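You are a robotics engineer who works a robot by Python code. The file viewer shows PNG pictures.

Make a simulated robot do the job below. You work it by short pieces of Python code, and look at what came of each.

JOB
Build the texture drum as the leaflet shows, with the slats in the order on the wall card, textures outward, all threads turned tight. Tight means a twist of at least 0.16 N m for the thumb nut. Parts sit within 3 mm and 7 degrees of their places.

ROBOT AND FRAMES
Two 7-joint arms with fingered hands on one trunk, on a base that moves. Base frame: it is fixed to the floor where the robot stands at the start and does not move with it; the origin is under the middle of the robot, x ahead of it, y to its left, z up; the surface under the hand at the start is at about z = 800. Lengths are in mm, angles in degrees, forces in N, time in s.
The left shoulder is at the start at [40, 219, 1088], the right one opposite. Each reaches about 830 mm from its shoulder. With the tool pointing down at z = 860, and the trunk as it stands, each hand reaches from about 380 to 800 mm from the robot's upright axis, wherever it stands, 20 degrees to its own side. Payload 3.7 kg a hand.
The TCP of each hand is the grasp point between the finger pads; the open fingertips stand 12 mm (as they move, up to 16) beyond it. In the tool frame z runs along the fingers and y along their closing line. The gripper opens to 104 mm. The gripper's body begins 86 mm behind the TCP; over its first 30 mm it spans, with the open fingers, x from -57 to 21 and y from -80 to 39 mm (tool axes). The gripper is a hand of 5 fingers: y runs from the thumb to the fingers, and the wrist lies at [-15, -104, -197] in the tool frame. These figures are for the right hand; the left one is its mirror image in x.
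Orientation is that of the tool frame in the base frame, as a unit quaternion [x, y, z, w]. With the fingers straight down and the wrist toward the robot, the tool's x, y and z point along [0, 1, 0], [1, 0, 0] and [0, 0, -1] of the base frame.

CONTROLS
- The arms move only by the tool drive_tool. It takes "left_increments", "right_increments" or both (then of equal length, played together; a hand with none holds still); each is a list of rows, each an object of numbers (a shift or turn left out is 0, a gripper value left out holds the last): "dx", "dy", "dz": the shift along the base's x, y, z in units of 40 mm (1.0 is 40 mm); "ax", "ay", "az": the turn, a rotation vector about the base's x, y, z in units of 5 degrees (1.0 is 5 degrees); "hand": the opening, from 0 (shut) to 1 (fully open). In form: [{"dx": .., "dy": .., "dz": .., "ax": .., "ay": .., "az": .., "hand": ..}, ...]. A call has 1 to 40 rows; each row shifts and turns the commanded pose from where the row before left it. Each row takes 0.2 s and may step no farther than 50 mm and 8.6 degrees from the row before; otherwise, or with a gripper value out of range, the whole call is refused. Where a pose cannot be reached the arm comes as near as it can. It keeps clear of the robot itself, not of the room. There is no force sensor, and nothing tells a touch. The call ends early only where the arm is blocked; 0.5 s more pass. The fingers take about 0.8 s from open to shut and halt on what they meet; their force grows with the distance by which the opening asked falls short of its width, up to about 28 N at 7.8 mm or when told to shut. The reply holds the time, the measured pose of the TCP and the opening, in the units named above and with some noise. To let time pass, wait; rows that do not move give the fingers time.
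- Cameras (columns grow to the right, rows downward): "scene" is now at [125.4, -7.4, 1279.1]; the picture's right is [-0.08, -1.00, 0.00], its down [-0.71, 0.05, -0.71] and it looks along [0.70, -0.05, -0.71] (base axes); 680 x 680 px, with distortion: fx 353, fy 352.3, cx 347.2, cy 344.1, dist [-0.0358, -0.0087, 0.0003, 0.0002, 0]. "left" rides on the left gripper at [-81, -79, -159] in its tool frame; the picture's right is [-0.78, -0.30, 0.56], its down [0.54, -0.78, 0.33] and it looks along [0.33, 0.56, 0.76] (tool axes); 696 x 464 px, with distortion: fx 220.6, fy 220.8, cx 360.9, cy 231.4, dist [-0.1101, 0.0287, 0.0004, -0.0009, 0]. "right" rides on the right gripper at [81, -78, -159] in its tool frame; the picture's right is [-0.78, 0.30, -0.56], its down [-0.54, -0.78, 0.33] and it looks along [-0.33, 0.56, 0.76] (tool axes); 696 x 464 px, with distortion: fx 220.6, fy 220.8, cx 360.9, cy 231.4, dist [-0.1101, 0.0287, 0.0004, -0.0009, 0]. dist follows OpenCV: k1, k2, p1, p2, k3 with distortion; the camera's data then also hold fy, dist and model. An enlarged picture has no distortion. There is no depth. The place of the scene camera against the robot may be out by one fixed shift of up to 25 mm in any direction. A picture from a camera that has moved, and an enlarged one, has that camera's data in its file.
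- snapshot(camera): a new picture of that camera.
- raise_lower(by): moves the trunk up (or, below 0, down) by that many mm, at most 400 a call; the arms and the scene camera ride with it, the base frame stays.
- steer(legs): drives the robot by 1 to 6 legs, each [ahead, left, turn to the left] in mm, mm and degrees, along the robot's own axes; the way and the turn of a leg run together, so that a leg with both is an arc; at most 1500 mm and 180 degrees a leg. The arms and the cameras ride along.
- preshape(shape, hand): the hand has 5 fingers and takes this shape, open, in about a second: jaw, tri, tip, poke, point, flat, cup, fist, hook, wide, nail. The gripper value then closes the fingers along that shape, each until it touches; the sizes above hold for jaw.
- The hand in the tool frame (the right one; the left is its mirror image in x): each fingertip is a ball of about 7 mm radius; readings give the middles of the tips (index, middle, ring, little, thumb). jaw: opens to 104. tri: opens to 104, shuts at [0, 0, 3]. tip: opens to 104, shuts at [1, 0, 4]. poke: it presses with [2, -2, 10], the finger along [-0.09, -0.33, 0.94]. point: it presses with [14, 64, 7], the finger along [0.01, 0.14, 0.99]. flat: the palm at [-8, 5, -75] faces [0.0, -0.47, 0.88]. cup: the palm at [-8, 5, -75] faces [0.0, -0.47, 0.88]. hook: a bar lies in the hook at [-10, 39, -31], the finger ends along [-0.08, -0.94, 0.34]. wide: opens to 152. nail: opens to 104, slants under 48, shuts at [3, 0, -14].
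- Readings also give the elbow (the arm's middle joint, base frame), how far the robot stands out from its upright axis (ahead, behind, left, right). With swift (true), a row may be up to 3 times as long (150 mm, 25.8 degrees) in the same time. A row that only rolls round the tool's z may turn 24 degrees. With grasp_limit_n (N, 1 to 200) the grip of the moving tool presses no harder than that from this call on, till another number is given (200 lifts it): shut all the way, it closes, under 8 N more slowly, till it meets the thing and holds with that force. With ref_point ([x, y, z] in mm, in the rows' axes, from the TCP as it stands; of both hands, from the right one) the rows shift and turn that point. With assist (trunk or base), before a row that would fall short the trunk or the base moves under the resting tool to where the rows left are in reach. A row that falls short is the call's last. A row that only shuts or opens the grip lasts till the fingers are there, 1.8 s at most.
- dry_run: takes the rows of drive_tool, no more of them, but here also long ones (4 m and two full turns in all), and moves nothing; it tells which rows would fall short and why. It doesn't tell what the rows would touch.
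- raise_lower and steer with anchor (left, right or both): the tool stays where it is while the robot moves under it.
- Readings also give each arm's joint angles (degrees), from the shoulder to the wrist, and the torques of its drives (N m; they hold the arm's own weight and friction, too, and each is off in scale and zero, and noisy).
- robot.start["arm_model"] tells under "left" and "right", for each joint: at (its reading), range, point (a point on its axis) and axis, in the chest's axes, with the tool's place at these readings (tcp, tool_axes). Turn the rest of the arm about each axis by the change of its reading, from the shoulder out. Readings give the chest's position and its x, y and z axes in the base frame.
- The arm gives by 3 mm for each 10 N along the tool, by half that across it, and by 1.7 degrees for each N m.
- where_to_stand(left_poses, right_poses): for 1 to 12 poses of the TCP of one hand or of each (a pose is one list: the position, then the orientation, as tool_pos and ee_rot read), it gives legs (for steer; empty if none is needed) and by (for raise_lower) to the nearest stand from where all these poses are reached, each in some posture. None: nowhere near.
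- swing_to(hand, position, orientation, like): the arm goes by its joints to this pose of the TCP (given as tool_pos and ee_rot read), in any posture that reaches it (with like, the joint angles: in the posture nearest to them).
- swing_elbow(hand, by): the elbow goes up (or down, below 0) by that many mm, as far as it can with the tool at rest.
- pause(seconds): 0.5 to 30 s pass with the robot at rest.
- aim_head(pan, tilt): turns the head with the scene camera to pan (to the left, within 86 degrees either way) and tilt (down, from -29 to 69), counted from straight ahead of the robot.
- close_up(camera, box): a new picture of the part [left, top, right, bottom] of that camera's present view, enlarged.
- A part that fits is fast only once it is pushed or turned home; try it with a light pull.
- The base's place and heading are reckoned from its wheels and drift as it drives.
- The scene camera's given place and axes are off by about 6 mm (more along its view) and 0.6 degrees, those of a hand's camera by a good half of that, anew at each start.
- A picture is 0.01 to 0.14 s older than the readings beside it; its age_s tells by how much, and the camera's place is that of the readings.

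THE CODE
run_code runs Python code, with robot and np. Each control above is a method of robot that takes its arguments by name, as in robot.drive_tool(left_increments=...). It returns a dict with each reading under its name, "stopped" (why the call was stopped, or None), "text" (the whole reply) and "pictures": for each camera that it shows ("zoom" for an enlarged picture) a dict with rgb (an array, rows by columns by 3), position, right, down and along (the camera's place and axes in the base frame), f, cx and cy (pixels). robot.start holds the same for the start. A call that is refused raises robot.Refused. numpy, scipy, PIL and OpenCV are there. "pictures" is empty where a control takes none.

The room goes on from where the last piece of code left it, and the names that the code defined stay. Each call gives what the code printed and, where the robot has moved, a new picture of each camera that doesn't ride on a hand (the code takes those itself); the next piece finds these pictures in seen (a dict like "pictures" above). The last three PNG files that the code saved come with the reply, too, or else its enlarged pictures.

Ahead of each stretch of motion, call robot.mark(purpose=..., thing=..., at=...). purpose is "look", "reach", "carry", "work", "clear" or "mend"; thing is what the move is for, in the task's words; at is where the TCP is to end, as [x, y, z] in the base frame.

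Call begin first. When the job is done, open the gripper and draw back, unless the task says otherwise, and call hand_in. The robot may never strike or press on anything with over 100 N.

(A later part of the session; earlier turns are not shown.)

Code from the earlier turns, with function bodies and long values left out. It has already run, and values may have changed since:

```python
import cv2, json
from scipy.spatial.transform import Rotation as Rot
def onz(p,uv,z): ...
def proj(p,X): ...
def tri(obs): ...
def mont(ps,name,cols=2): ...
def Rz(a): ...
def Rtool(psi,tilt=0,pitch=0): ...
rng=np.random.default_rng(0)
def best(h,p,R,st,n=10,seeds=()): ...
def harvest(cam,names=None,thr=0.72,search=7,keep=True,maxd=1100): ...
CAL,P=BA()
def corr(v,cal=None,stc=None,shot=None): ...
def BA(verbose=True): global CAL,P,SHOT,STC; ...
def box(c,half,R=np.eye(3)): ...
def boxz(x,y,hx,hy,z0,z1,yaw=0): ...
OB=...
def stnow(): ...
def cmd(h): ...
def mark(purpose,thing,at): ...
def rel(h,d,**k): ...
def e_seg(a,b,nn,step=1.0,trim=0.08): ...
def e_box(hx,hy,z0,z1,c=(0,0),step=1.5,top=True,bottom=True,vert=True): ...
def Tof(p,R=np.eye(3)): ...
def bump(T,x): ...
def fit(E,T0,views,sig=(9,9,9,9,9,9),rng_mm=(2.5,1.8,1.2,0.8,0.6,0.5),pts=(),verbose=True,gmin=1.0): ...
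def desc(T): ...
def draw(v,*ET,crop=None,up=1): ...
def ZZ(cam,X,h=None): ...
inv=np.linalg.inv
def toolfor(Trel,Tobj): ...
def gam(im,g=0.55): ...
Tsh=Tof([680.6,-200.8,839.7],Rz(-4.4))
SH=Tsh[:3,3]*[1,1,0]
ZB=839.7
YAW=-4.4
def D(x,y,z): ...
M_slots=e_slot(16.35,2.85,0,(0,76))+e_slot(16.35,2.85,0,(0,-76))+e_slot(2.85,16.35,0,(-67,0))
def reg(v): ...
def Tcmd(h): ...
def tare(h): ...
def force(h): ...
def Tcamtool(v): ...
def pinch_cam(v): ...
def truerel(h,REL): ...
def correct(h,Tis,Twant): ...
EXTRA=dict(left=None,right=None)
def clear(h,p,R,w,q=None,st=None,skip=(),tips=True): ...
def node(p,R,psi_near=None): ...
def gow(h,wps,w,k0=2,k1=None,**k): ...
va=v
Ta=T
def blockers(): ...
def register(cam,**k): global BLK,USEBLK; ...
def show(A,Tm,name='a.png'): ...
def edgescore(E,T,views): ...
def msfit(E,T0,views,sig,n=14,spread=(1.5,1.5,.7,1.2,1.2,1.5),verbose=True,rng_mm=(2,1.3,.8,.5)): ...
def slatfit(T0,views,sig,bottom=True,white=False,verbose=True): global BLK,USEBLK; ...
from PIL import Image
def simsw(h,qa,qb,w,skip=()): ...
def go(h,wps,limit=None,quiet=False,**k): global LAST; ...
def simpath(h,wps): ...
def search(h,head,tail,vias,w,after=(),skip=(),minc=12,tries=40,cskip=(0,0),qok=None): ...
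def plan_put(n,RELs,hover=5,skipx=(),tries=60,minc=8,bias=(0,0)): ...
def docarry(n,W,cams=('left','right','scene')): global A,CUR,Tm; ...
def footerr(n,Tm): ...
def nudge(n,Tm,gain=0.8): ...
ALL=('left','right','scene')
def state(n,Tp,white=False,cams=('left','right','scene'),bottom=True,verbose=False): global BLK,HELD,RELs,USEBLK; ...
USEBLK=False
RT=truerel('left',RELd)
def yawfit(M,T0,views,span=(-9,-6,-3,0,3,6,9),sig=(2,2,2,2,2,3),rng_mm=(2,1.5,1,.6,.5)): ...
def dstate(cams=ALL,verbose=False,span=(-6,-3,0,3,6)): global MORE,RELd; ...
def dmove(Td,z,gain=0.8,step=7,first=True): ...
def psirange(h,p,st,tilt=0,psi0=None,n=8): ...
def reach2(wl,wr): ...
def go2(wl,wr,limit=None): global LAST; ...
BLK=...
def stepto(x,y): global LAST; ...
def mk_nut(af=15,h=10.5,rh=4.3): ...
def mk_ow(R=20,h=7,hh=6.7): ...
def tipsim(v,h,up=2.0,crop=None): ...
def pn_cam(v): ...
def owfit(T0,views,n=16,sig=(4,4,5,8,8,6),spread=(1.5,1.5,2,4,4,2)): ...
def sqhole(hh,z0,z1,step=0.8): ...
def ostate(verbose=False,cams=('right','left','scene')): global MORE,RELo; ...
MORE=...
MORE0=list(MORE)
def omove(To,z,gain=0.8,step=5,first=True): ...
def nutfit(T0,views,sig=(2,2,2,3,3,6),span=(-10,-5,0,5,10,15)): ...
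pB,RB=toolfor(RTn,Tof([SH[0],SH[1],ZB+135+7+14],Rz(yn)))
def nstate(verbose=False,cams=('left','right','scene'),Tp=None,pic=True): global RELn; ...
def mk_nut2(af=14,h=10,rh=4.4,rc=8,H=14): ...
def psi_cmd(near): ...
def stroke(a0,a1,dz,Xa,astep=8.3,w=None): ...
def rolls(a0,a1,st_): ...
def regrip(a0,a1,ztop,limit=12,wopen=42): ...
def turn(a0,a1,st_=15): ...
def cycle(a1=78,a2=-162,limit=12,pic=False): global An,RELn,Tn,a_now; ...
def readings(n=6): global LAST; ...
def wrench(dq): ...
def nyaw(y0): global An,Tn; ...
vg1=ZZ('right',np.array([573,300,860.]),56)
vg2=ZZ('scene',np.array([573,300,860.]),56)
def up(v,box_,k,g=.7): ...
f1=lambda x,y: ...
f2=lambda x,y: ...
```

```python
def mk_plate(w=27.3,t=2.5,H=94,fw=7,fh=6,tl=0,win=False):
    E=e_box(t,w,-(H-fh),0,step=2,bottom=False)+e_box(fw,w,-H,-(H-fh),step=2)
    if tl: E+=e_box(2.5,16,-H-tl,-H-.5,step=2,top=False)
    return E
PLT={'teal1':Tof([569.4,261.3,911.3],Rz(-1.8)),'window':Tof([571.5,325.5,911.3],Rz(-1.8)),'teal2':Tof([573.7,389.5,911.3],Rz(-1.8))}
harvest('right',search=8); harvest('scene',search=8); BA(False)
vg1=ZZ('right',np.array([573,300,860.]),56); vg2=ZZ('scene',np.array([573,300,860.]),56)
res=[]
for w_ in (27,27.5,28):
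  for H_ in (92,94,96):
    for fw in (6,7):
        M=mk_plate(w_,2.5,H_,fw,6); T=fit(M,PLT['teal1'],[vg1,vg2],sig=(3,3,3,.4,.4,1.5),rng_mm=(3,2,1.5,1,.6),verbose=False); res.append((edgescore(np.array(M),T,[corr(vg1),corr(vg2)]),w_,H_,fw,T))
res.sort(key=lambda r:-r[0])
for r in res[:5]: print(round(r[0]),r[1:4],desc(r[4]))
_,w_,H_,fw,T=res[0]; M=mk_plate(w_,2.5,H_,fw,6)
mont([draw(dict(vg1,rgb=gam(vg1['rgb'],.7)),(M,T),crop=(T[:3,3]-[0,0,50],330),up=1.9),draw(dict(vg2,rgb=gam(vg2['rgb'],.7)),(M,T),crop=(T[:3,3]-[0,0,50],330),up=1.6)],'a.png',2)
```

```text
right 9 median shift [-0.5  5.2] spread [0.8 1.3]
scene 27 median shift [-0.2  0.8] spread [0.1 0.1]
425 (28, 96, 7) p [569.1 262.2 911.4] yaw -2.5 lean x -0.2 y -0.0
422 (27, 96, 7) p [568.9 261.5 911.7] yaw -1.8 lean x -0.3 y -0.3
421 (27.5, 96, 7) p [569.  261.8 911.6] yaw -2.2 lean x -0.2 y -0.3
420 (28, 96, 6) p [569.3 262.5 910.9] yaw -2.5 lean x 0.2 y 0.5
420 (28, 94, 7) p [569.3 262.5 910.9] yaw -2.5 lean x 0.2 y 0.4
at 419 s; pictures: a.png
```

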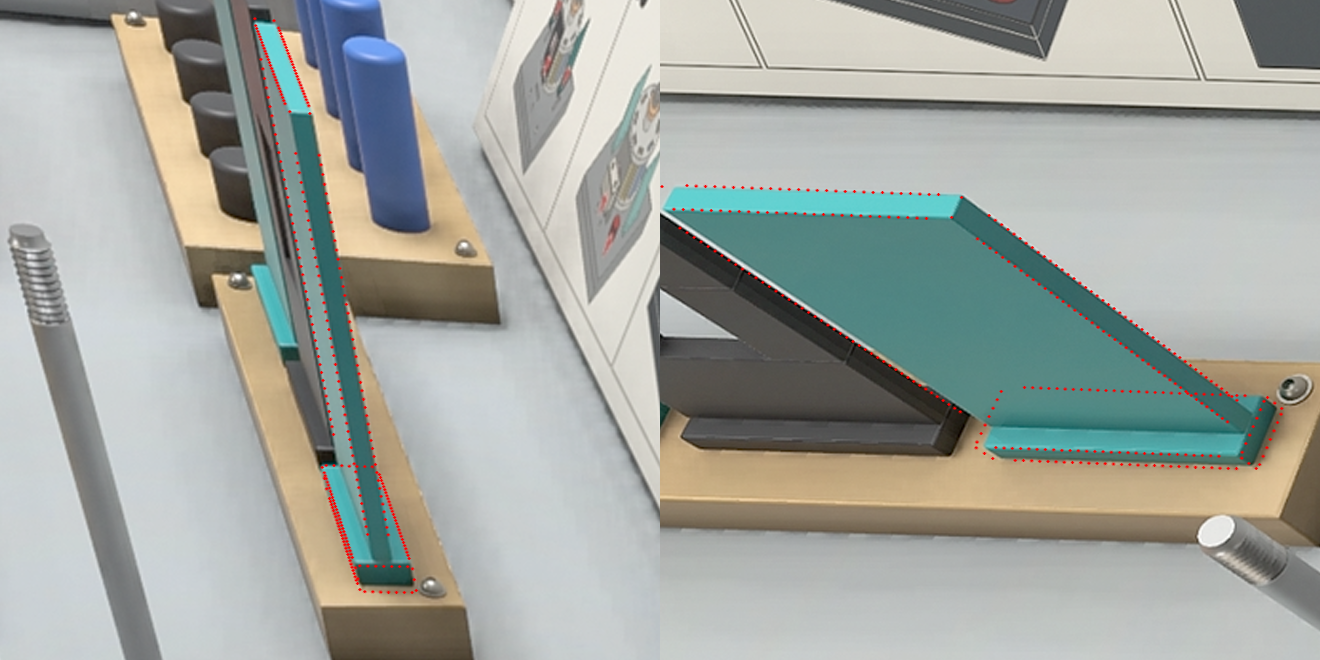

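```python
OB.pop('guards',None)
for k in list(OB):
    if k[:2] in ('s_','t_') and OB[k][0][1]>100: OB.pop(k)
def setplate(n,T): OB['p_'+n]=box(T[:3,3]-47*T[:3,2],(2.5,27.3,47),T[:3,:3]); OB['f_'+n]=box(T[:3,3]-91*T[:3,2],(7,27.3,3),T[:3,:3])
for n_,T_ in PLT.items(): setplate(n_,T_)
OB['grack']=boxz(571,325,18,100,801,818,-2); OB['blueposts']=boxz(600,540,10,85,801,872,-2)
for i,(x,y,h) in enumerate(((-98,17,10),(-98,-17,10),(-93,-72,12))): OB['pin%d'%i]=boxz(*D(x,y,0)[:2],3,3,ZB,ZB+h)
DEST={'teal1':Tsh@Tof([0,-76,94],Rz(-90)),'teal2':Tsh@Tof([0,76,94],Rz(-90)),'window':Tsh@Tof([-67,0,94])}
def pgrip(depth=8,tilt=0,psi=0,side=0): R=Rtool(psi,tilt); return Tof(np.array([0,side,-depth])-R@[0,0,3.8],R)
st=stnow()
for n_ in ('teal1','teal2'):
    for nm,T_ in (('pick',PLT[n_]),('put',DEST[n_])):
        G=T_@pgrip(); b=best('left',G[:3,3],G[:3,:3],st,n=6); print(n_,nm,G[:3,3],round(b[0][0]),b[0][1].round(),clear('left',G[:3,3],G[:3,:3],16,b[0][1],st,('p_'+n_,))[:3])
for psi in (-90,90):
  for tilt in (0,10,-10):
    for nm,T_ in (('pick',PLT['window']),('put',DEST['window'])):
        G=T_@pgrip(8,tilt,psi); b=best('left',G[:3,3],G[:3,:3],st,n=6); print('window',psi,tilt,nm,(round(b[0][0]),b[0][1].round()) if b else None,clear('left',G[:3,3],G[:3,:3],66,None,st,('p_window','p_teal1','p_teal2'))[:3])
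n='teal1'; TA=PLT[n]@pgrip(); nA=node(TA[:3,3],TA[:3,:3],0); n0=node(*cmd('left'),32)
W=search('left',[n0,n0+[0,0,32,0,0,0]],[nA+[0,-20,75,0,0,0],nA+[0,0,30,0,0,0]],[[],[np.array([600,0,1010,10,0,0])]],42,after=[dict(p=TA[:3,3]),dict(p=TA[:3,3]+[0,0,110])],cskip=(1,0),minc=8)
Image.new('RGB',(8,8)).save('a.png')
if W:
    mark('reach','teal guard',TA[:3,3])
    if gow('left',W,22,k0=3):
        v=ZZ('left',PLT[n][:3,3]-[0,0,35],105); M_p=mk_plate(27,2.5,94,7,6); T=msfit(M_p,PLT[n],[v],(2.5,2.5,2,.5,.5,1.5),n=12,rng_mm=(3,2,1.3,.8,.5))
        mont([draw(dict(v,rgb=gam(v['rgb'],.7)),(M_p,T),up=1.5)],'a.png',1); print(pinch_cam(v))
```

```text
teal1 pick [569.4 261.3 907.1] 33 [ 44.  96. -75. 111.  62. -26.  31.] [(26.8, 'p_window', 24), (63.2, 'p_teal2', 34), (74.2, 'f_teal1', 0)]
teal1 put [ 674.8 -276.6  929.5] 34 [  85.   11. -103.   71.  -62.   47.  131.] [(-11.2, 'top45', 1), (3.5, 'top', 1), (6.6, 's_blue', 1)]
teal2 pick [573.7 389.5 907.1] 51 [-14.  57.  29.  84.  72. -64. -25.] [(31.9, 'p_window', 1), (66.6, 'blueposts', 0), (74.2, 'f_teal2', 0)]
teal2 put [ 686.4 -125.   929.5] 44 [ 63.  31. -67.  79.  96. -71. -56.] [(-11.2, 'top45', 0), (2.9, 'top', 2), (6.6, 's_orange', 0)]
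window -90 0 pick (22, array([  52.,   70.,  -60.,   52.,  118.,  -93., -115.])) [(73.8, 'f_teal2', 1), (73.8, 'f_teal1', 0), (74.9, 'f_window', 0)]
window -90 0 put (48, array([ 61.,  29., -71.,  96.,  87., -65., -37.])) [(2.0, 'nut', 26), (7.1, 'ow', 34), (10.0, 'top', 0)]
window -90 10 pick (38, array([ 74.,  79., -98.,  61., -42.,  77.,  54.])) [(73.8, 'f_teal2', 1), (73.8, 'f_teal1', 0), (74.9, 'f_window', 0)]
window -90 10 put (40, array([ 60.,  33., -73., 104.,  77., -59., -33.])) [(10.1, 'top', 0), (10.5, 'nut', 34), (17.0, 'ow', 34)]
window -90 -10 pick (15, array([ 68.,  62., -84.,  38., -57., 100.,  64.])) [(73.8, 'f_teal2', 1), (73.8, 'f_teal1', 0), (74.9, 'f_window', 0)]
window -90 -10 put (46, array([ 65.,  26., -75.,  86.,  99., -69., -40.])) [(-5.8, 'nut', 26), (-1.0, 'ow', 34), (6.7, 'hubT', 26)]
window 90 0 pick (27, array([ 63.,  79., -85., 104.,  47., -88., 120.])) [(73.8, 'f_teal2', 0), (73.8, 'f_teal1', 1), (74.9, 'f_window', 0)]
window 90 0 put (16, array([  95.,   -7., -118.,   80.,  -86.,   99.,  -11.])) [(10.0, 'top', 0), (19.0, 'top45', 0), (21.4, 's_pink', 0)]
window 90 10 pick (19, array([ 65.,  73., -84.,  96.,  50., -96., 112.])) [(67.4, 'leaf', 49), (73.8, 'f_teal1', 1), (73.8, 'f_teal2', 0)]
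window 90 10 put (12, array([  93.,   -9., -118.,   70.,  -80.,  103.,  -23.])) [(8.4, 'top', 2), (17.2, 'top45', 2), (21.3, 's_pink', 0)]
window 90 -10 pick (34, array([ 48.,  84., -72., 110.,  40., -81., 129.])) [(73.8, 'f_teal2', 0), (73.8, 'f_teal1', 1), (74.9, 'f_window', 0)]
window 90 -10 put (16, array([  96.,   -7., -119.,   87.,  -92.,   98.,    1.])) [(10.1, 'top', 0), (19.1, 'top45', 0), (21.5, 's_pink', 0)]
path 14 rows via [] clear (27.6, 'p_teal1', 0, 12) tried 1 q [ 110.  101. -127.  113.   68.  -40.   19.]
left at [567.9 260.6 937.7] psi,tilt,pitch [-1.5 -0.   0.2] off cmd [-1.5 -0.7  0.6] [0.  0.2 0.3] w 20.7 tips [0.8, 17.5, 3.6] [-0.3, -19.0, 3.5] q [108.2, 101.5, -124.9, 113.6, 67.5, -40.4, 19.7] z 1236.1
msfit p [569.6 261.5 910. ] yaw -2.2 lean x 0.2 y 0.4 142.2
[567.7 261.8 933.1]
at 423 s; pictures: scene, a.png
```

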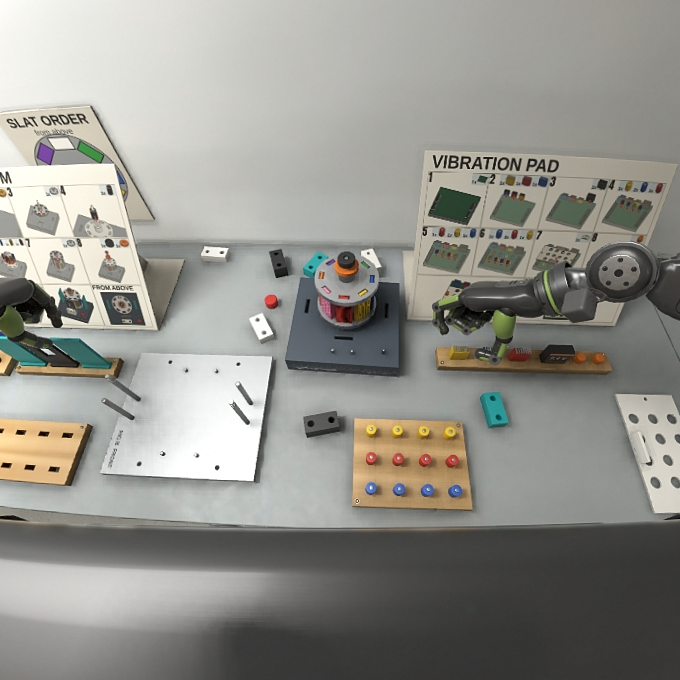

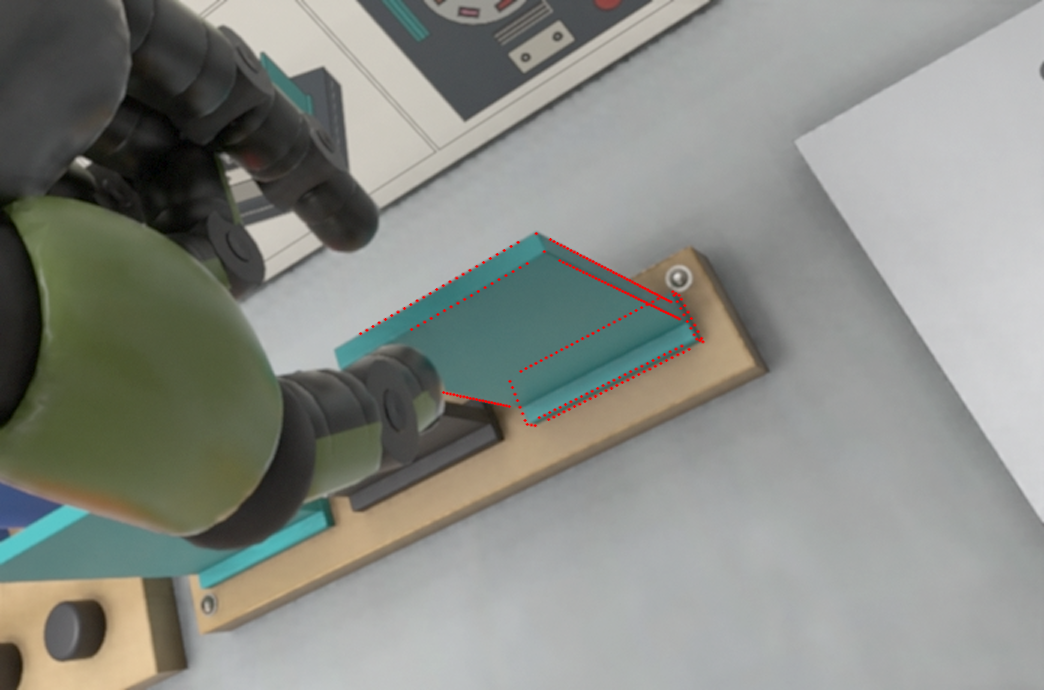

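```python
for k in ('top','top45','disc'): OB.pop(k,None)
for a in range(0,180,15): OB['drum%d'%a]=boxz(*SH[:2],54,7,ZB+10,ZB+90.6,YAW+a)
def mk_plate(w=27,t=2.5,H=94,fw=7,fh=6,tl=0,win=None):
    E=list(e_box(t,w,-(H-fh)+2,0,step=2,bottom=False))
    for s in (-1,1):
        nx=np.array([s,0,0.])
        for z in (-(H-fh),-H): E+=e_seg(np.array([s*fw,-w,z]),np.array([s*fw,w,z]),[nx],2)
        if tl:
            E+=e_seg(np.array([s*t,-15,-H-tl]),np.array([s*t,15,-H-tl]),[nx],2)
        ny=np.array([0,s,0.])
        E+=e_seg(np.array([-fw,s*w,-H]),np.array([fw,s*w,-H]),[ny],1.5)
        for s2 in (-1,1):
            E+=e_seg(np.array([s*fw,s2*w,-H]),np.array([s*fw,s2*w,-H+fh]),[nx],1.5)
            E+=e_seg(np.array([s*fw,s2*w,-H+fh]),np.array([s*(t+1),s2*w,-H+fh]),[nx],1.5)
    return E
vg2=ZZ('scene',np.array([573,280,860.]),56); res=[]
for w_ in (26.5,27,27.5):
  for H_ in (92,93,94,95):
    for fw,fh in ((6,6),(7,6),(7,5),(6,5)):
        M=mk_plate(w_,2.5,H_,fw,fh); T1=fit(M,T,[v,vg2,vg1],sig=(2,2,2,.4,.4,1.5),rng_mm=(1.5,1,.6),verbose=False); res.append((edgescore(np.array(M),T1,[corr(v),corr(vg2),corr(vg1)]),w_,H_,fw,fh,T1))
res.sort(key=lambda r:-r[0])
for r in res[:6]: print(round(r[0]),r[1:5],desc(r[5]))
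_,w_,H_,fw,fh,T1=res[0]; M_p=mk_plate(w_,2.5,H_,fw,fh); T=fit(M_p,T1,[v],sig=(1,1,1,.4,.4,1),rng_mm=(1.5,1,.6,.4))
mont([draw(dict(v,rgb=gam(v['rgb'],.7)),(M_p,T),crop=(T[:3,3]-[0,0,35],330),up=2.4),draw(dict(vg2,rgb=gam(vg2['rgb'],.7)),(M_p,T1),crop=(T[:3,3]-[0,0,50],330),up=1.6)],'a.png',2)
```

```text
510 (27, 94, 6, 6) p [569.3 261.5 910.6] yaw -2.4 lean x 0.7 y 0.7
510 (27, 94, 7, 6) p [569.1 261.5 911. ] yaw -2.3 lean x 0.1 y 0.5
510 (27, 95, 6, 5) p [569.3 261.4 910.7] yaw -2.3 lean x 0.4 y 0.5
509 (27, 95, 7, 5) p [568.9 261.3 911.6] yaw -2.2 lean x -0.2 y 0.3
508 (27, 95, 7, 6) p [569.  261.3 911.4] yaw -2.3 lean x -0.1 y 0.2
508 (27, 93, 6, 5) p [569.5 261.5 910.1] yaw -2.3 lean x 0.9 y 0.8
fit p [569.8 261.5 909.6] yaw -2.3 lean x 0.8 y 0.6 sd [0.3 0.2 0.6 0.1 0.1 0.1] [(223, 0.07)]
at 423 s; pictures: a.png
```

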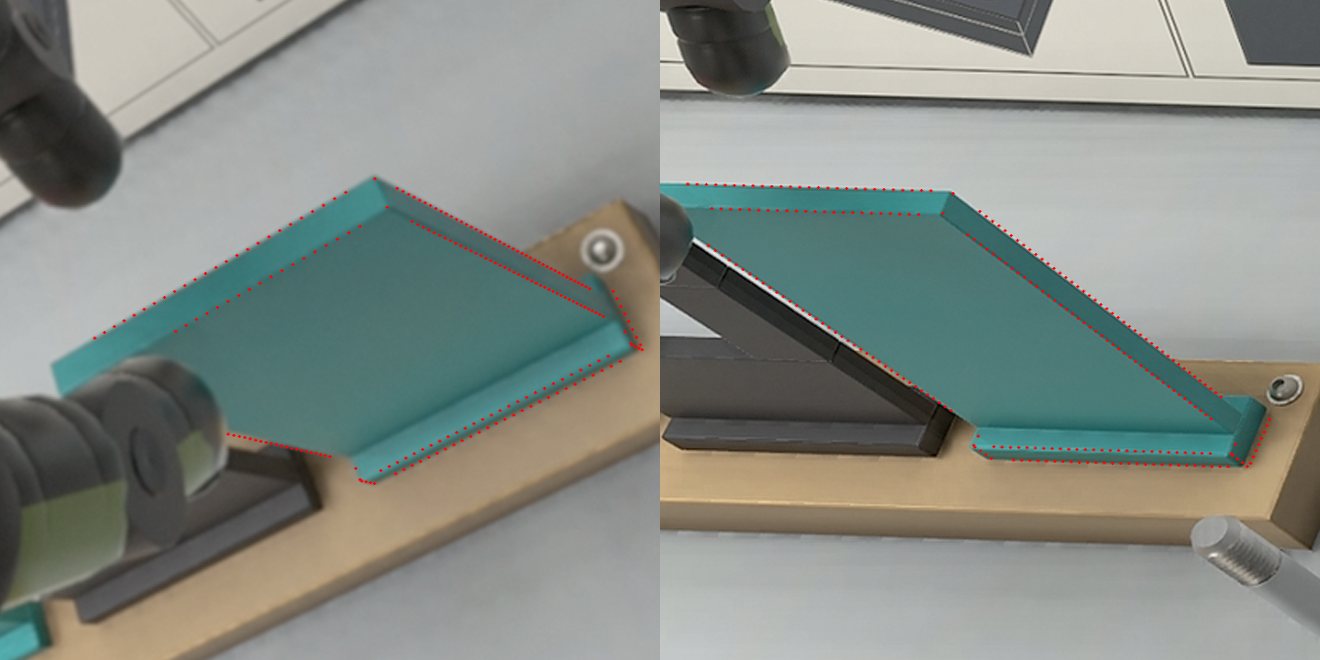

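```python
M_p=mk_plate(27,2.5,94,7,6)
def see_plate(T0,M=None,sig=(2.5,2.5,1.2,.5,.5,1.5),n=8,hh=105):
    v=ZZ('left',T0[:3,3]-[0,0,30],hh); return v,msfit(M or M_p,T0,[v],sig,n=n,rng_mm=(2.5,1.8,1.2,.8,.5))
def pick_plate(n,v,T,depth=6.8,wn=(20,14),limit=14,M=None,dest=None):
    global RELp,va,Ta
    gp=np.array([0,0,-depth,1]); d=(T@gp)[:3]-pinch_cam(v); print('d',d)
    go('left',[rel('left',d+[0,0,16],w=wn[0],step=12),rel('left',d+[0,0,2],step=7)],quiet=True)
    va,Ta=see_plate(T,M); d=(Ta@gp)[:3]-pinch_cam(va); print('left to go',d)
    if np.abs(d[:2]).max()>4: print('too far off'); mont([draw(va,(M or M_p,Ta))],'a.png',1); return False
    tare('left'); go('left',[rel('left',d,w=wn[1],n=2)],quiet=True); print('F',force('left')); go('left',[dict(w=0)],limit=limit)
    RELp=inv(Tcamtool(va))@Tof(Ta[:3,3]-d,Ta[:3,:3])
    mark('carry','teal guard' if n!='window' else 'window plate',DEST[n][:3,3]); tare('left')
    go('left',[rel('left',[0,0,3],n=1)],quiet=True); print('F at 3 mm',force('left'))
    go('left',[rel('left',[0,0,14],step=5),rel('left',[0,0,34],step=18)]); print('F',force('left'))
    return True
T=fit(M_p,Tof([569.1,261.5,911],Rz(-2.3)),[v],sig=(1,1,.7,.4,.4,1),rng_mm=(1.5,1,.6,.4))
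if pick_plate('teal1',v,T):
    Tp=Tcmd('left')@truerel('left',RELp); vh=ZZ('left',Tp[:3,3]-[0,0,35],105); vs=ZZ('scene',Tp[:3,3]-[0,0,60],56); vr=ZZ('right',Tp[:3,3]-[0,0,60],56)
    Th=msfit(M_p,Tcamtool(vh)@RELp,[vh,vs,vr],(2,2,1.5,3,3,3),n=12,rng_mm=(3,2,1.3,.8,.5)); print(RELp[:3,3],(inv(Tcamtool(vh))@Th)[:3,3])
    mont([draw(dict(vh,rgb=gam(vh['rgb'],.7)),(M_p,Th),crop=(Th[:3,3]-[0,0,35],270),up=2),draw(dict(vs,rgb=gam(vs['rgb'],.7)),(M_p,Th),crop=(Th[:3,3]-[0,0,65],270),up=1.1),draw(dict(vr,rgb=gam(vr['rgb'],.7)),(M_p,Th),crop=(Th[:3,3]-[0,0,55],270),up=1.5)],'a.png',3)
```

```text
fit p [569.2 261.2 910.8] yaw -2.3 lean x 0.1 y 0.3 sd [0.2 0.2 0.5 0.1 0.1 0.1] [(225, 0.1)]
d [  1.6  -0.6 -29.1]
msfit p [570.  261.  910.5] yaw -2.2 lean x 0.2 y 0.3 131.1
left to go [-1.9  0.6 -1.2]
F [ 3.5  0.1 -2.4]
left at [569.2 261.5 909.2] psi,tilt,pitch [-1.5 -0.   0.2] off cmd [0.1 0.2 0.4] [0.  0.2 0.3] w 12.1 tips [-1.8, 8.4, 2.2] [0.0, -6.4, 1.2] q [99.7, 98.0, -123.8, 111.2, 63.7, -32.9, 24.6] z 1235.8
F at 3 mm [-0.3 -1.  -1.6]
left at [570.1 262.5 946.3] psi,tilt,pitch [-1.5 -0.   0.2] off cmd [1.  1.2 0.5] [0.  0.2 0.3] w 10.8 tips [-2.7, 7.6, 2.3] [-0.9, -6.6, 0.9] q [101.0, 100.9, -117.2, 113.7, 69.2, -40.3, 19.6] z 1235.8
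F [-0.1 -0.1 -1.7]
msfit p [570.2 261.1 951.8] yaw -2.2 lean x 1.9 y -0.4 380.3
[ 0.3  1.  -2.7] [-3.  -0.2 -5. ]
at 428 s; pictures: scene, a.png
```

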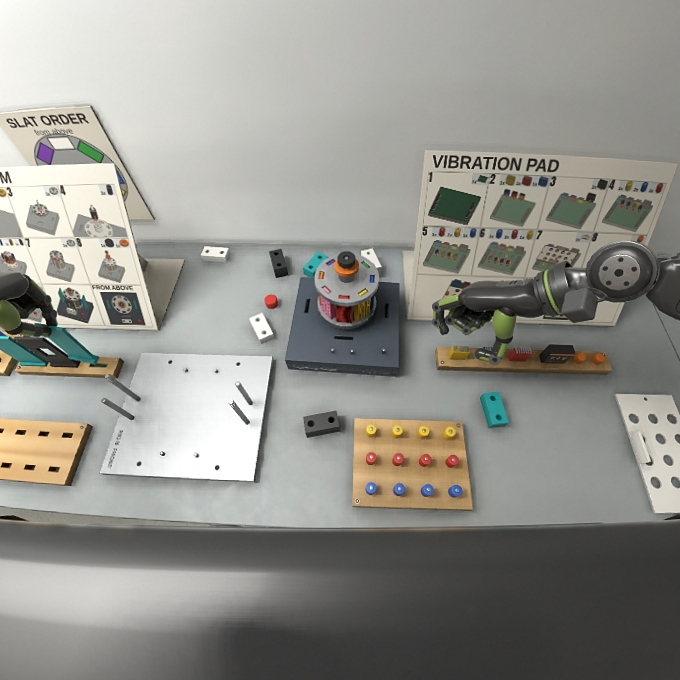

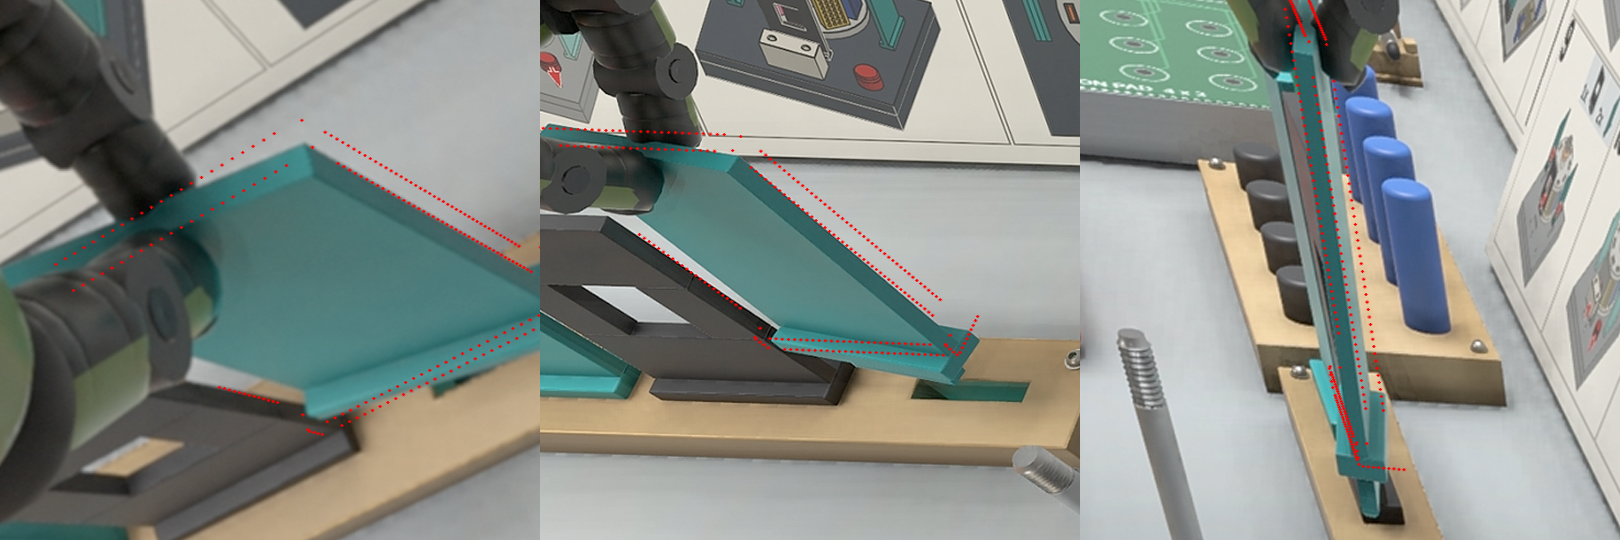

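```python
def platefit(M,T0,views,yaws=(-18,-12,-6,0,6,12,18),sig=(3,3,2,4,4,5),n=3,rng_mm=(3,2,1.3,.8,.5)):
    cv_=[corr(v) for v in views]; res=[]; M=np.array(M)
    for a in yaws:
        for k in range(n):
            Ts=bump(Tof(T0[:3,3],Rz(a)@T0[:3,:3]),rng.normal(size=6)*[1,1,1,1.5,1.5,1]*(k>0))
            T=fit(M,Ts,views,sig=sig,rng_mm=rng_mm,verbose=False); res.append((edgescore(M,T,cv_),T))
    res.sort(key=lambda r:-r[0]); return res
res=platefit(M_p,Tcamtool(vh)@RELp,[vh,vs,vr])
for r in res[:4]: print(round(r[0]),desc(r[1]))
Th=res[0][1]; print((inv(Tcamtool(vh))@Th)[:3,3])
M_ten=e_box(2.5,16,-106,-94.5,step=2,top=False)
mont([draw(dict(vh,rgb=gam(vh['rgb'],.7)),(M_p,Th),crop=(Th[:3,3]-[0,0,35],270),up=2),draw(dict(vs,rgb=gam(vs['rgb'],.7)),(M_p,Th),(M_ten,Th),crop=(Th[:3,3]-[0,0,65],270),up=1.1),draw(dict(vr,rgb=gam(vr['rgb'],.7)),(M_p,Th),(M_ten,Th),crop=(Th[:3,3]-[0,0,55],270),up=1.5)],'a.png',3)
```

```text
413 p [570.2 260.8 948.3] yaw -12.9 lean x 2.7 y -0.4
384 p [573.  266.3 950.2] yaw 1.5 lean x 3.2 y -1.3
378 p [569.8 260.9 952.4] yaw -2.1 lean x 1.2 y -0.8
370 p [571.9 266.  949.1] yaw 1.5 lean x 2.1 y -1.6
[-3.3 -0.1 -1.6]
at 428 s; pictures: a.png
```

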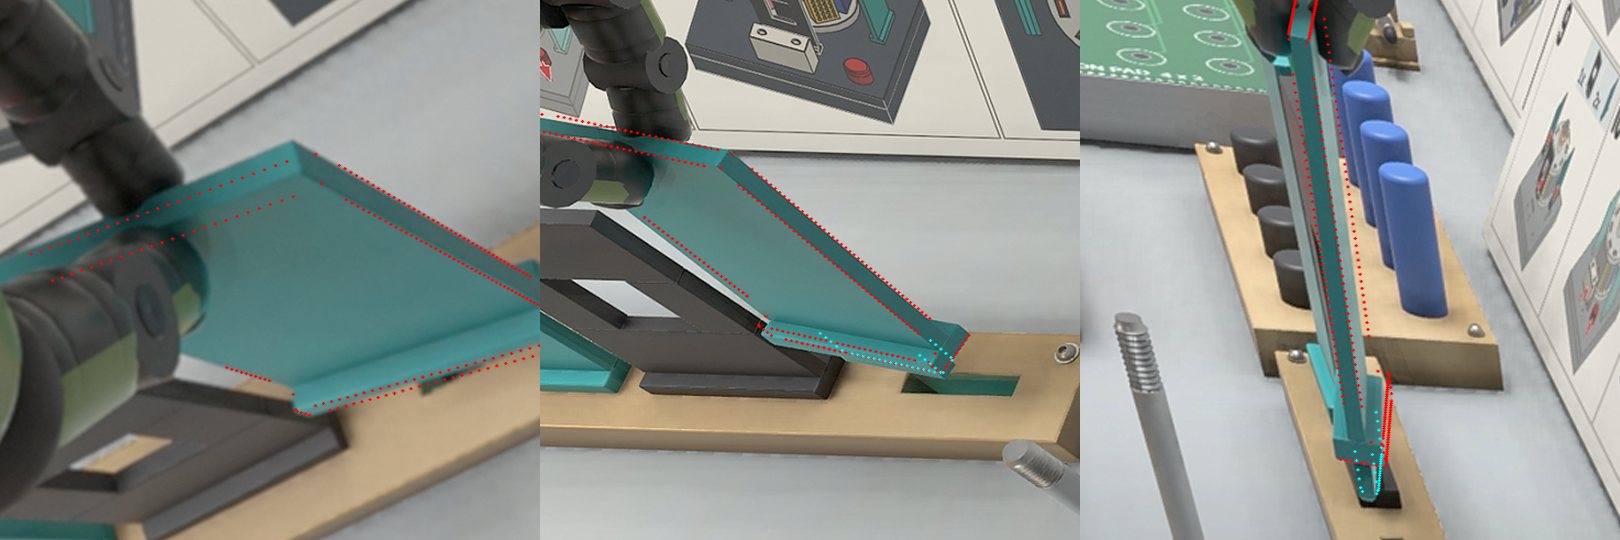

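```python
res=platefit(M_p,Th,[vh],yaws=(-3,0,3,5),sig=(2,2,1.5,2,2,4),n=4)
for r in res[:4]: print(round(r[0]),desc(r[1]))
Th=res[0][1]; RELp=inv(Tcamtool(vh))@Th; print(RELp[:3,3])
mont([draw(dict(vh,rgb=gam(vh['rgb'],.7)),(M_p,Th),crop=(Th[:3,3]-[0,0,35],330),up=2.2)],'a.png',1)
def carried_p(RT): return np.array([np.r_[(RT@[0,y,z,1])[:3],r] for y in (-22,-11,0,11,22) for z,r in ((-5,5),(-25,5),(-45,5),(-65,5),(-88,7.5))]+[np.r_[(RT@[0,y,-104,1])[:3],4] for y in (-12,0,12)])
def plan_plate(n,psiB,hover=6,bias=(0,0),vias=None,minc=10,w=12,psi0=0):
    global RT,pB,RB
    RT=truerel('left',RELp); Tg=Tof([bias[0],bias[1],14+hover])@DEST[n]; pB,RB=toolfor(RT,Tg)
    nB=node(pB,RB,psiB); n0=node(*cmd('left'),psi0); print(n0,nB); EXTRA['left']=carried_p(RT)
    out=(DEST[n][:2,3]-SH[:2]); out=out/np.linalg.norm(out)
    head=[n0,n0+[8,-5,35,0,0,0]]; tail=[nB+np.r_[out*8,45,0,0,0],nB+np.r_[out*1,15,0,0,0],nB]
    W=search('left',head,tail,vias(n0,nB),w,after=[dict(p=pB-[0,0,hover+18])],skip=('p_'+n,'f_'+n),cskip=(0,2),minc=minc,qok=lambda q:q[1]<80); EXTRA['left']=None
    return W
vias1=lambda n0,nB:[[np.array([x,50,z,ps,0,0]),np.array([x2,y2,z2,nB[3],nB[4],nB[5]]),np.array([nB[0]-8,nB[1]-12,z2-15,nB[3],nB[4],nB[5]])] for x in (590,) for z in (1030,1060) for ps in (-30,-55) for (x2,y2,z2) in ((610,-200,1070),(615,-230,1070),(600,-230,1065),(610,-200,1085))]
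W=plan_plate('teal1',-85,bias=(0,-3),vias=vias1)
if W:
    EXTRA['left']=carried_p(RT)
    for wp in W: print(wp['p'],clear('left',wp['p'],wp['R'],12,None,None,('p_teal1','f_teal1'))[:2])
    EXTRA['left']=None
```

```text
135 p [573.5 263.7 946.3] yaw -11.2 lean x 3.7 y 0.6
135 p [573.4 263.7 946.3] yaw -11.2 lean x 3.7 y 0.6
135 p [573.6 263.8 946.1] yaw -11.2 lean x 3.7 y 0.6
135 p [573.4 263.7 946.4] yaw -11.2 lean x 3.7 y 0.6
[-0.3  3.   0.4]
[569.1 261.3 945.8  -1.8   0.    0. ] [ 674.9 -277.5  953.7  -84.5    0.8   -3.7]
path 19 rows via [[590.0, 50.0, 1030.0, -30.0, 0.0, 0.0], [610.0, -200.0, 1070.0, -84.0, 1.0, -4.0], [667.0, -290.0, 1055.0, -84.0, 1.0, -4.0]] clear (12.5, 'nut', 75, 13) tried 1 q [  85.   17. -101.   80.  107.  -40.  -31.]
[576.  246.6 975.5] [(24.2, 'p_window', 75), (49.3, 'grack', 78)]
[579.3 213.1 989. ] [(56.4, 'postsL', 55), (58.1, 'p_window', 75)]
[581.9 178.4 999.1] [(53.3, 'postsL', 55), (76.7, 'rig', 78)]
[ 584.2  143.2 1007.8] [(63.9, 'postsL', 55), (85.4, 'rig', 78)]
[ 586.5  107.9 1015.8] [(83.7, 'postsL', 65), (93.4, 'rig', 78)]
[ 588.9   72.4 1023.3] [(100.9, 'rig', 78), (105.6, 'postsR', 55)]
[ 591.4   36.9 1030.3] [(85.7, 'postsR', 55), (107.9, 'rig', 78)]
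[ 594.1    1.3 1037. ] [(76.1, 'postsR', 55), (114.8, 'rig', 78)]
[ 596.8  -34.3 1043.3] [(78.9, 'postsR', 55), (109.9, 'base', 76)]
[ 599.6  -69.8 1049.2] [(91.3, 'postsR', 55), (96.4, 'drum120', 75)]
[ 602.8 -105.1 1054.6] [(64.5, 'drum135', 78), (64.5, 'drum120', 78)]
[ 607.3 -140.8 1059.3] [(37.3, 'drum135', 78), (37.3, 'drum150', 78)]
[ 613.8 -176.3 1062.9] [(25.1, 'ow', 75), (25.1, 'drum165', 78)]
[ 623.1 -211.3 1064.6] [(12.5, 'nut', 75), (16.1, 'ow', 75)]
[ 638.1 -244.2 1062.6] [(24.3, 'drum60', 78), (25.0, 'drum75', 78)]
[ 657.3 -273.2 1053.1] [(25.0, 'drum90', 78), (25.1, 'drum75', 78)]
[ 670.8 -287.4 1025.3] [(28.4, 'drum90', 65), (28.4, 'drum105', 70)]
[ 674.3 -283.2  989.5] [(23.2, 'drum90', 65), (23.5, 'drum75', 60)]
[ 674.9 -277.5  953.7] [(6.5, 'base', 78), (14.9, 'drum90', 1)]
at 428 s; pictures: scene, a.png
```

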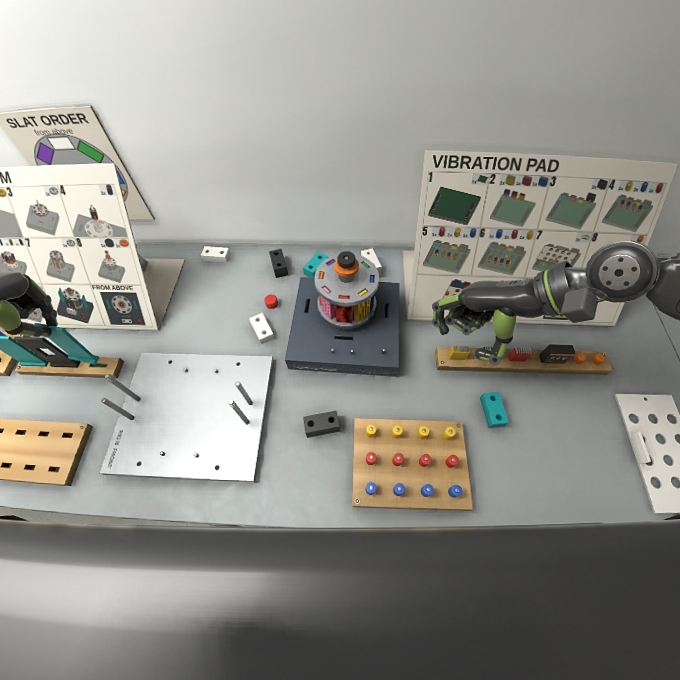

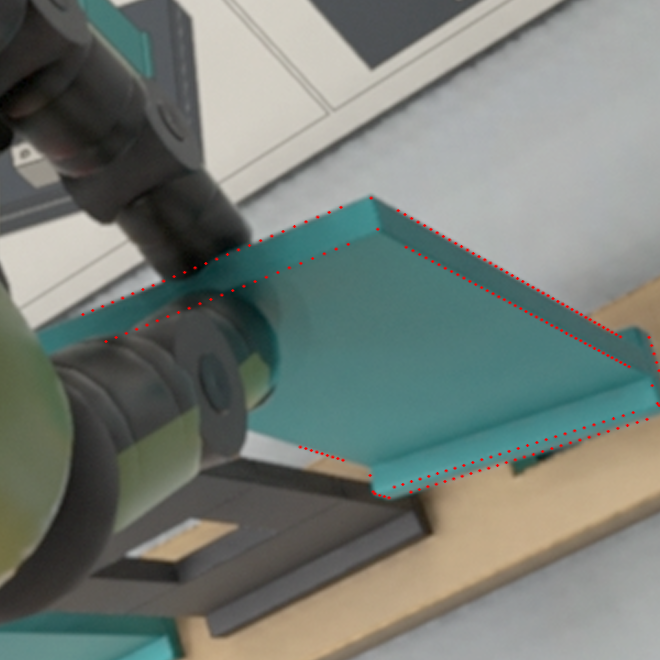

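```python
def onpinch(T,v):
    """slide a one-camera fit along the line of sight until the plate's mid-plane passes through the pinch"""
    pc=pinch_cam(v); o=corr(v)['position']; d=T[:3,3]-o; d/=np.linalg.norm(d); n_=T[:3,0]; s=((pc-T[:3,3])@n_)/(d@n_); return Tof(T[:3,3]+s*d,T[:3,:3])
T1=fit(M_p,onpinch(Th,vh),[vh],sig=(.4,.4,.4,2,2,3),rng_mm=(1.5,1,.6,.4)); RELp=inv(Tcamtool(vh))@T1; print(RELp[:3,3])
W=plan_plate('teal1',-85,hover=7,bias=(0,-2),vias=vias1,minc=18)
M_pt=mk_plate(27,2.5,94,7,6,13)
def prep(nm,n,T):
    e=inv(DEST[n])@T; print(nm,'top',e[:3,3],'foot',(e@[0,0,-107,1])[:3]+[0,0,107],'rot',Rot.from_matrix(e[:3,:3]).as_rotvec(degrees=True))
def pstate(n,cams=ALL,M=None,yaws=(-6,-3,0,3,6),verbose=False):
    global RELp,MORE,USEBLK,BLK
    M=M or M_pt; Tp=Tcmd('left')@truerel('left',RELp); out=[]
    MORE=MORE0+[box(Tp[:3,3]-47*Tp[:3,2],(6,30,50),Tp[:3,:3])]
    for c in cams:
        register(c,verbose=verbose); out.append(reg(ZZ(c,Tp[:3,3]-[0,0,35 if c=='left' else 55],110 if c=='left' else (56 if c=='scene' else 85))))
    MORE=list(MORE0); BLK=blockers(); USEBLK=True
    T0=Tcamtool(out[0])@RELp; prep('own',n,T0)
    try: res=platefit(M,T0,out,yaws,sig=(2,2,2,3,3,4),n=4)
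    finally: USEBLK=False
    T=res[0][1]; prep('all',n,T); print([round(r[0]) for r in res[:5]]); RELp=inv(Tcamtool(out[0]))@T
    mont([draw(dict(v,occ=None,rgb=gam(v['rgb'],.7)),(M,T),(M_slots,Tsh),crop=(T[:3,3]-[0,0,35 if v['cam']=='left' else 58],260),up={'left':1.7,'right':1.25,'scene':1.25}[v['cam']]) for v in out],'a.png',3)
    return out,T
n='teal1'
if W and go('left',W): Ap,Tp_=pstate(n,verbose=True)
```

```text
fit p [571.6 262.2 950.3] yaw -11.7 lean x 3.1 y 0.2 sd [0.2 0.2 0.3 0.1 0.1 0.2] [(188, 0.14)]
[-1.9  1.2 -3.5]
[569.1 261.3 945.8  -1.8   0.    0. ] [ 676.7 -278.4  950.9  -84.     0.3   -3.1]
path 19 rows via [[590.0, 50.0, 1030.0, -30.0, 0.0, 0.0], [600.0, -230.0, 1065.0, -84.0, 0.0, -3.0], [669.0, -290.0, 1050.0, -84.0, 0.0, -3.0]] clear (25.4, 'p_window', 75, 0) tried 1 q [  85.   16. -100.   79.  106.  -41.  -31.]
left at [ 679.4 -277.   951.8] psi,tilt,pitch [-84.   -0.   -3.2] off cmd [2.7 1.3 0.9] [-0.1  0.4  0. ] w 7.5 tips [-2.2, 8.0, 2.6] [-2.3, -5.2, 2.1] q [84.8, 16.7, -99.5, 79.3, 107.1, -41.6, -31.5] z 1235.5
reg left 4 shift at target [ 1.   0.1 -0.8] rot [-0.1  0.1  0.1]
reg right 6 shift at target [-0.2 -0.6  0.7] rot [-0.1  0.1  0. ]
reg scene 5 shift at target [-0.2 -0.2 -0.4] rot [-0.1  0.2 -0. ]
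own top [-0.5  2.8 20.4] foot [ 0.   2.2 20.4] rot [-0.3 -0.3  0.2]
all top [ 0.3  3.5 18.2] foot [ 1.5  3.2 18.2] rot [-0.2 -0.6 10.7]
[417, 393, 367, 364, 361]
at 433 s; pictures: scene, a.png
```

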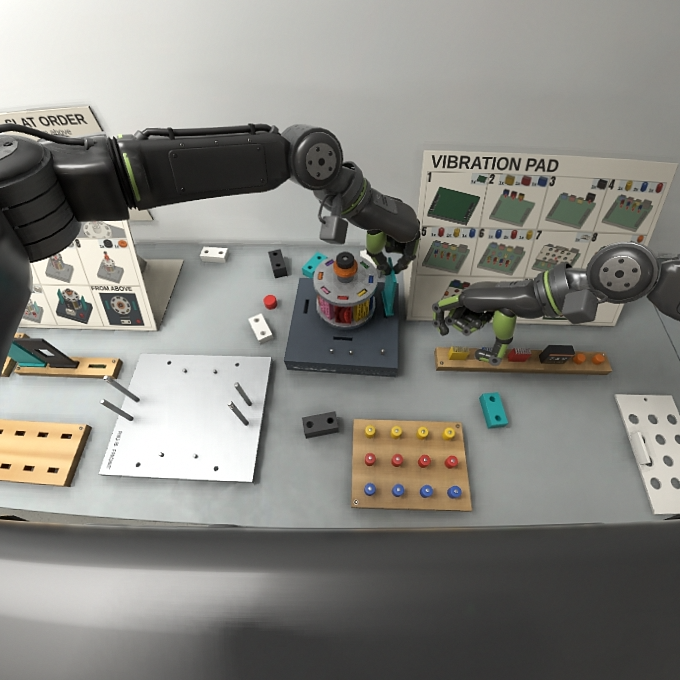

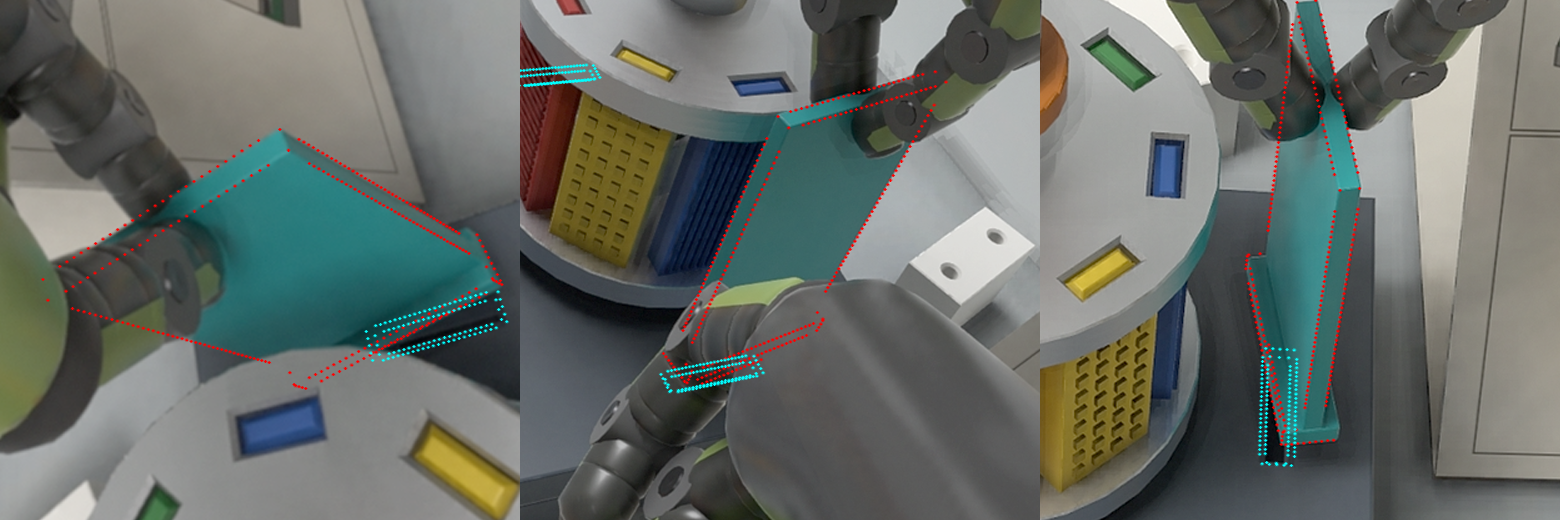

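```python
def pmove(n,T,z=None,gain=0.8,step=3,first=True):
    h0=T[2,3]-DEST[n][2,3]; Tw=Tof([0,0,h0])@DEST[n]; p,R=correct('left',T,Tw)
    sh=(Tw[:3,3]-T[:3,3]); p=p-(1-gain)*np.r_[sh[:2],0]
    tare('left'); W=[dict(p=p,R=R,n=2,astep=4)] if first else []
    if z is not None: W+=[dict(p=p+[0,0,z-h0],R=R,step=step)]
    go('left',W); print('F',force('left'))
mark('work','teal guard',DEST[n][:3,3])
pmove(n,Tp_); Ap,Tp_=pstate(n)
```

```text
left at [ 675.4 -276.7  951.4] psi,tilt,pitch [-94.6   0.3  -2.9] off cmd [1.7 0.8 0.5] [-0.3  0.3  0.2] w 8.1 tips [-2.2, 8.0, 2.6] [-1.3, -5.7, 2.2] q [82.1, 15.0, -94.9, 74.4, 112.2, -50.1, -46.7] z 1235.5
F [ 1.1 -0.3 -0.3]
own top [-0.4 -1.7 18.4] foot [ 0.1 -1.6 18.4] rot [ 0.  -0.2  0.2]
all top [-0.1 -1.2 18.4] foot [-1.2 -0.6 18.4] rot [ 0.3  0.6 -0.9]
[398, 398, 398, 398, 398]
at 433 s; pictures: scene, a.png
```

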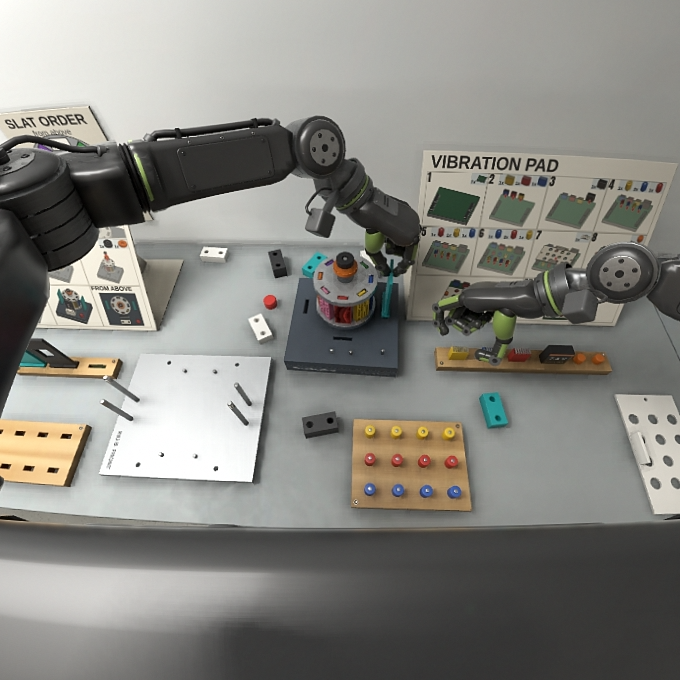

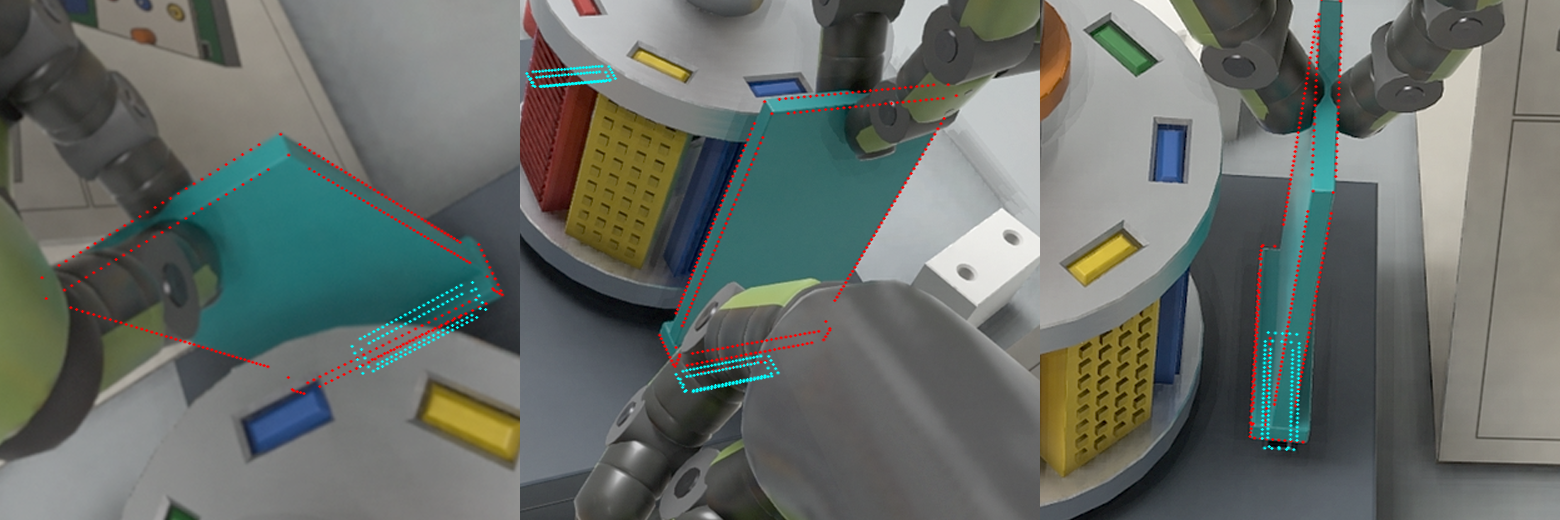

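```python
pmove(n,Tp_,4,0.7,step=2.5,first=False); Ap,Tp_=pstate(n,M=M_p)
```

```text
left at [ 675.  -276.5  936.1] psi,tilt,pitch [-93.5  -0.   -3.2] off cmd [ 0.5  1.2 -0.4] [-0.1  0.3  0.3] w 8.2 tips [-1.3, 7.4, 2.8] [-0.6, -6.1, 1.0] q [80.3, 14.8, -95.1, 73.7, 111.3, -48.6, -46.6] z 1235.5
F [-0.5  1.1  1.3]
own top [ 0.8 -0.6  3.2] foot [0.6 0.9 3.2] rot [0.8 0.1 0.2]
all top [ 0.5 -0.9  4. ] foot [-0.   0.1  4. ] rot [0.6 0.3 0.5]
[374, 374, 374, 374, 374]
at 435 s; pictures: scene, a.png
```

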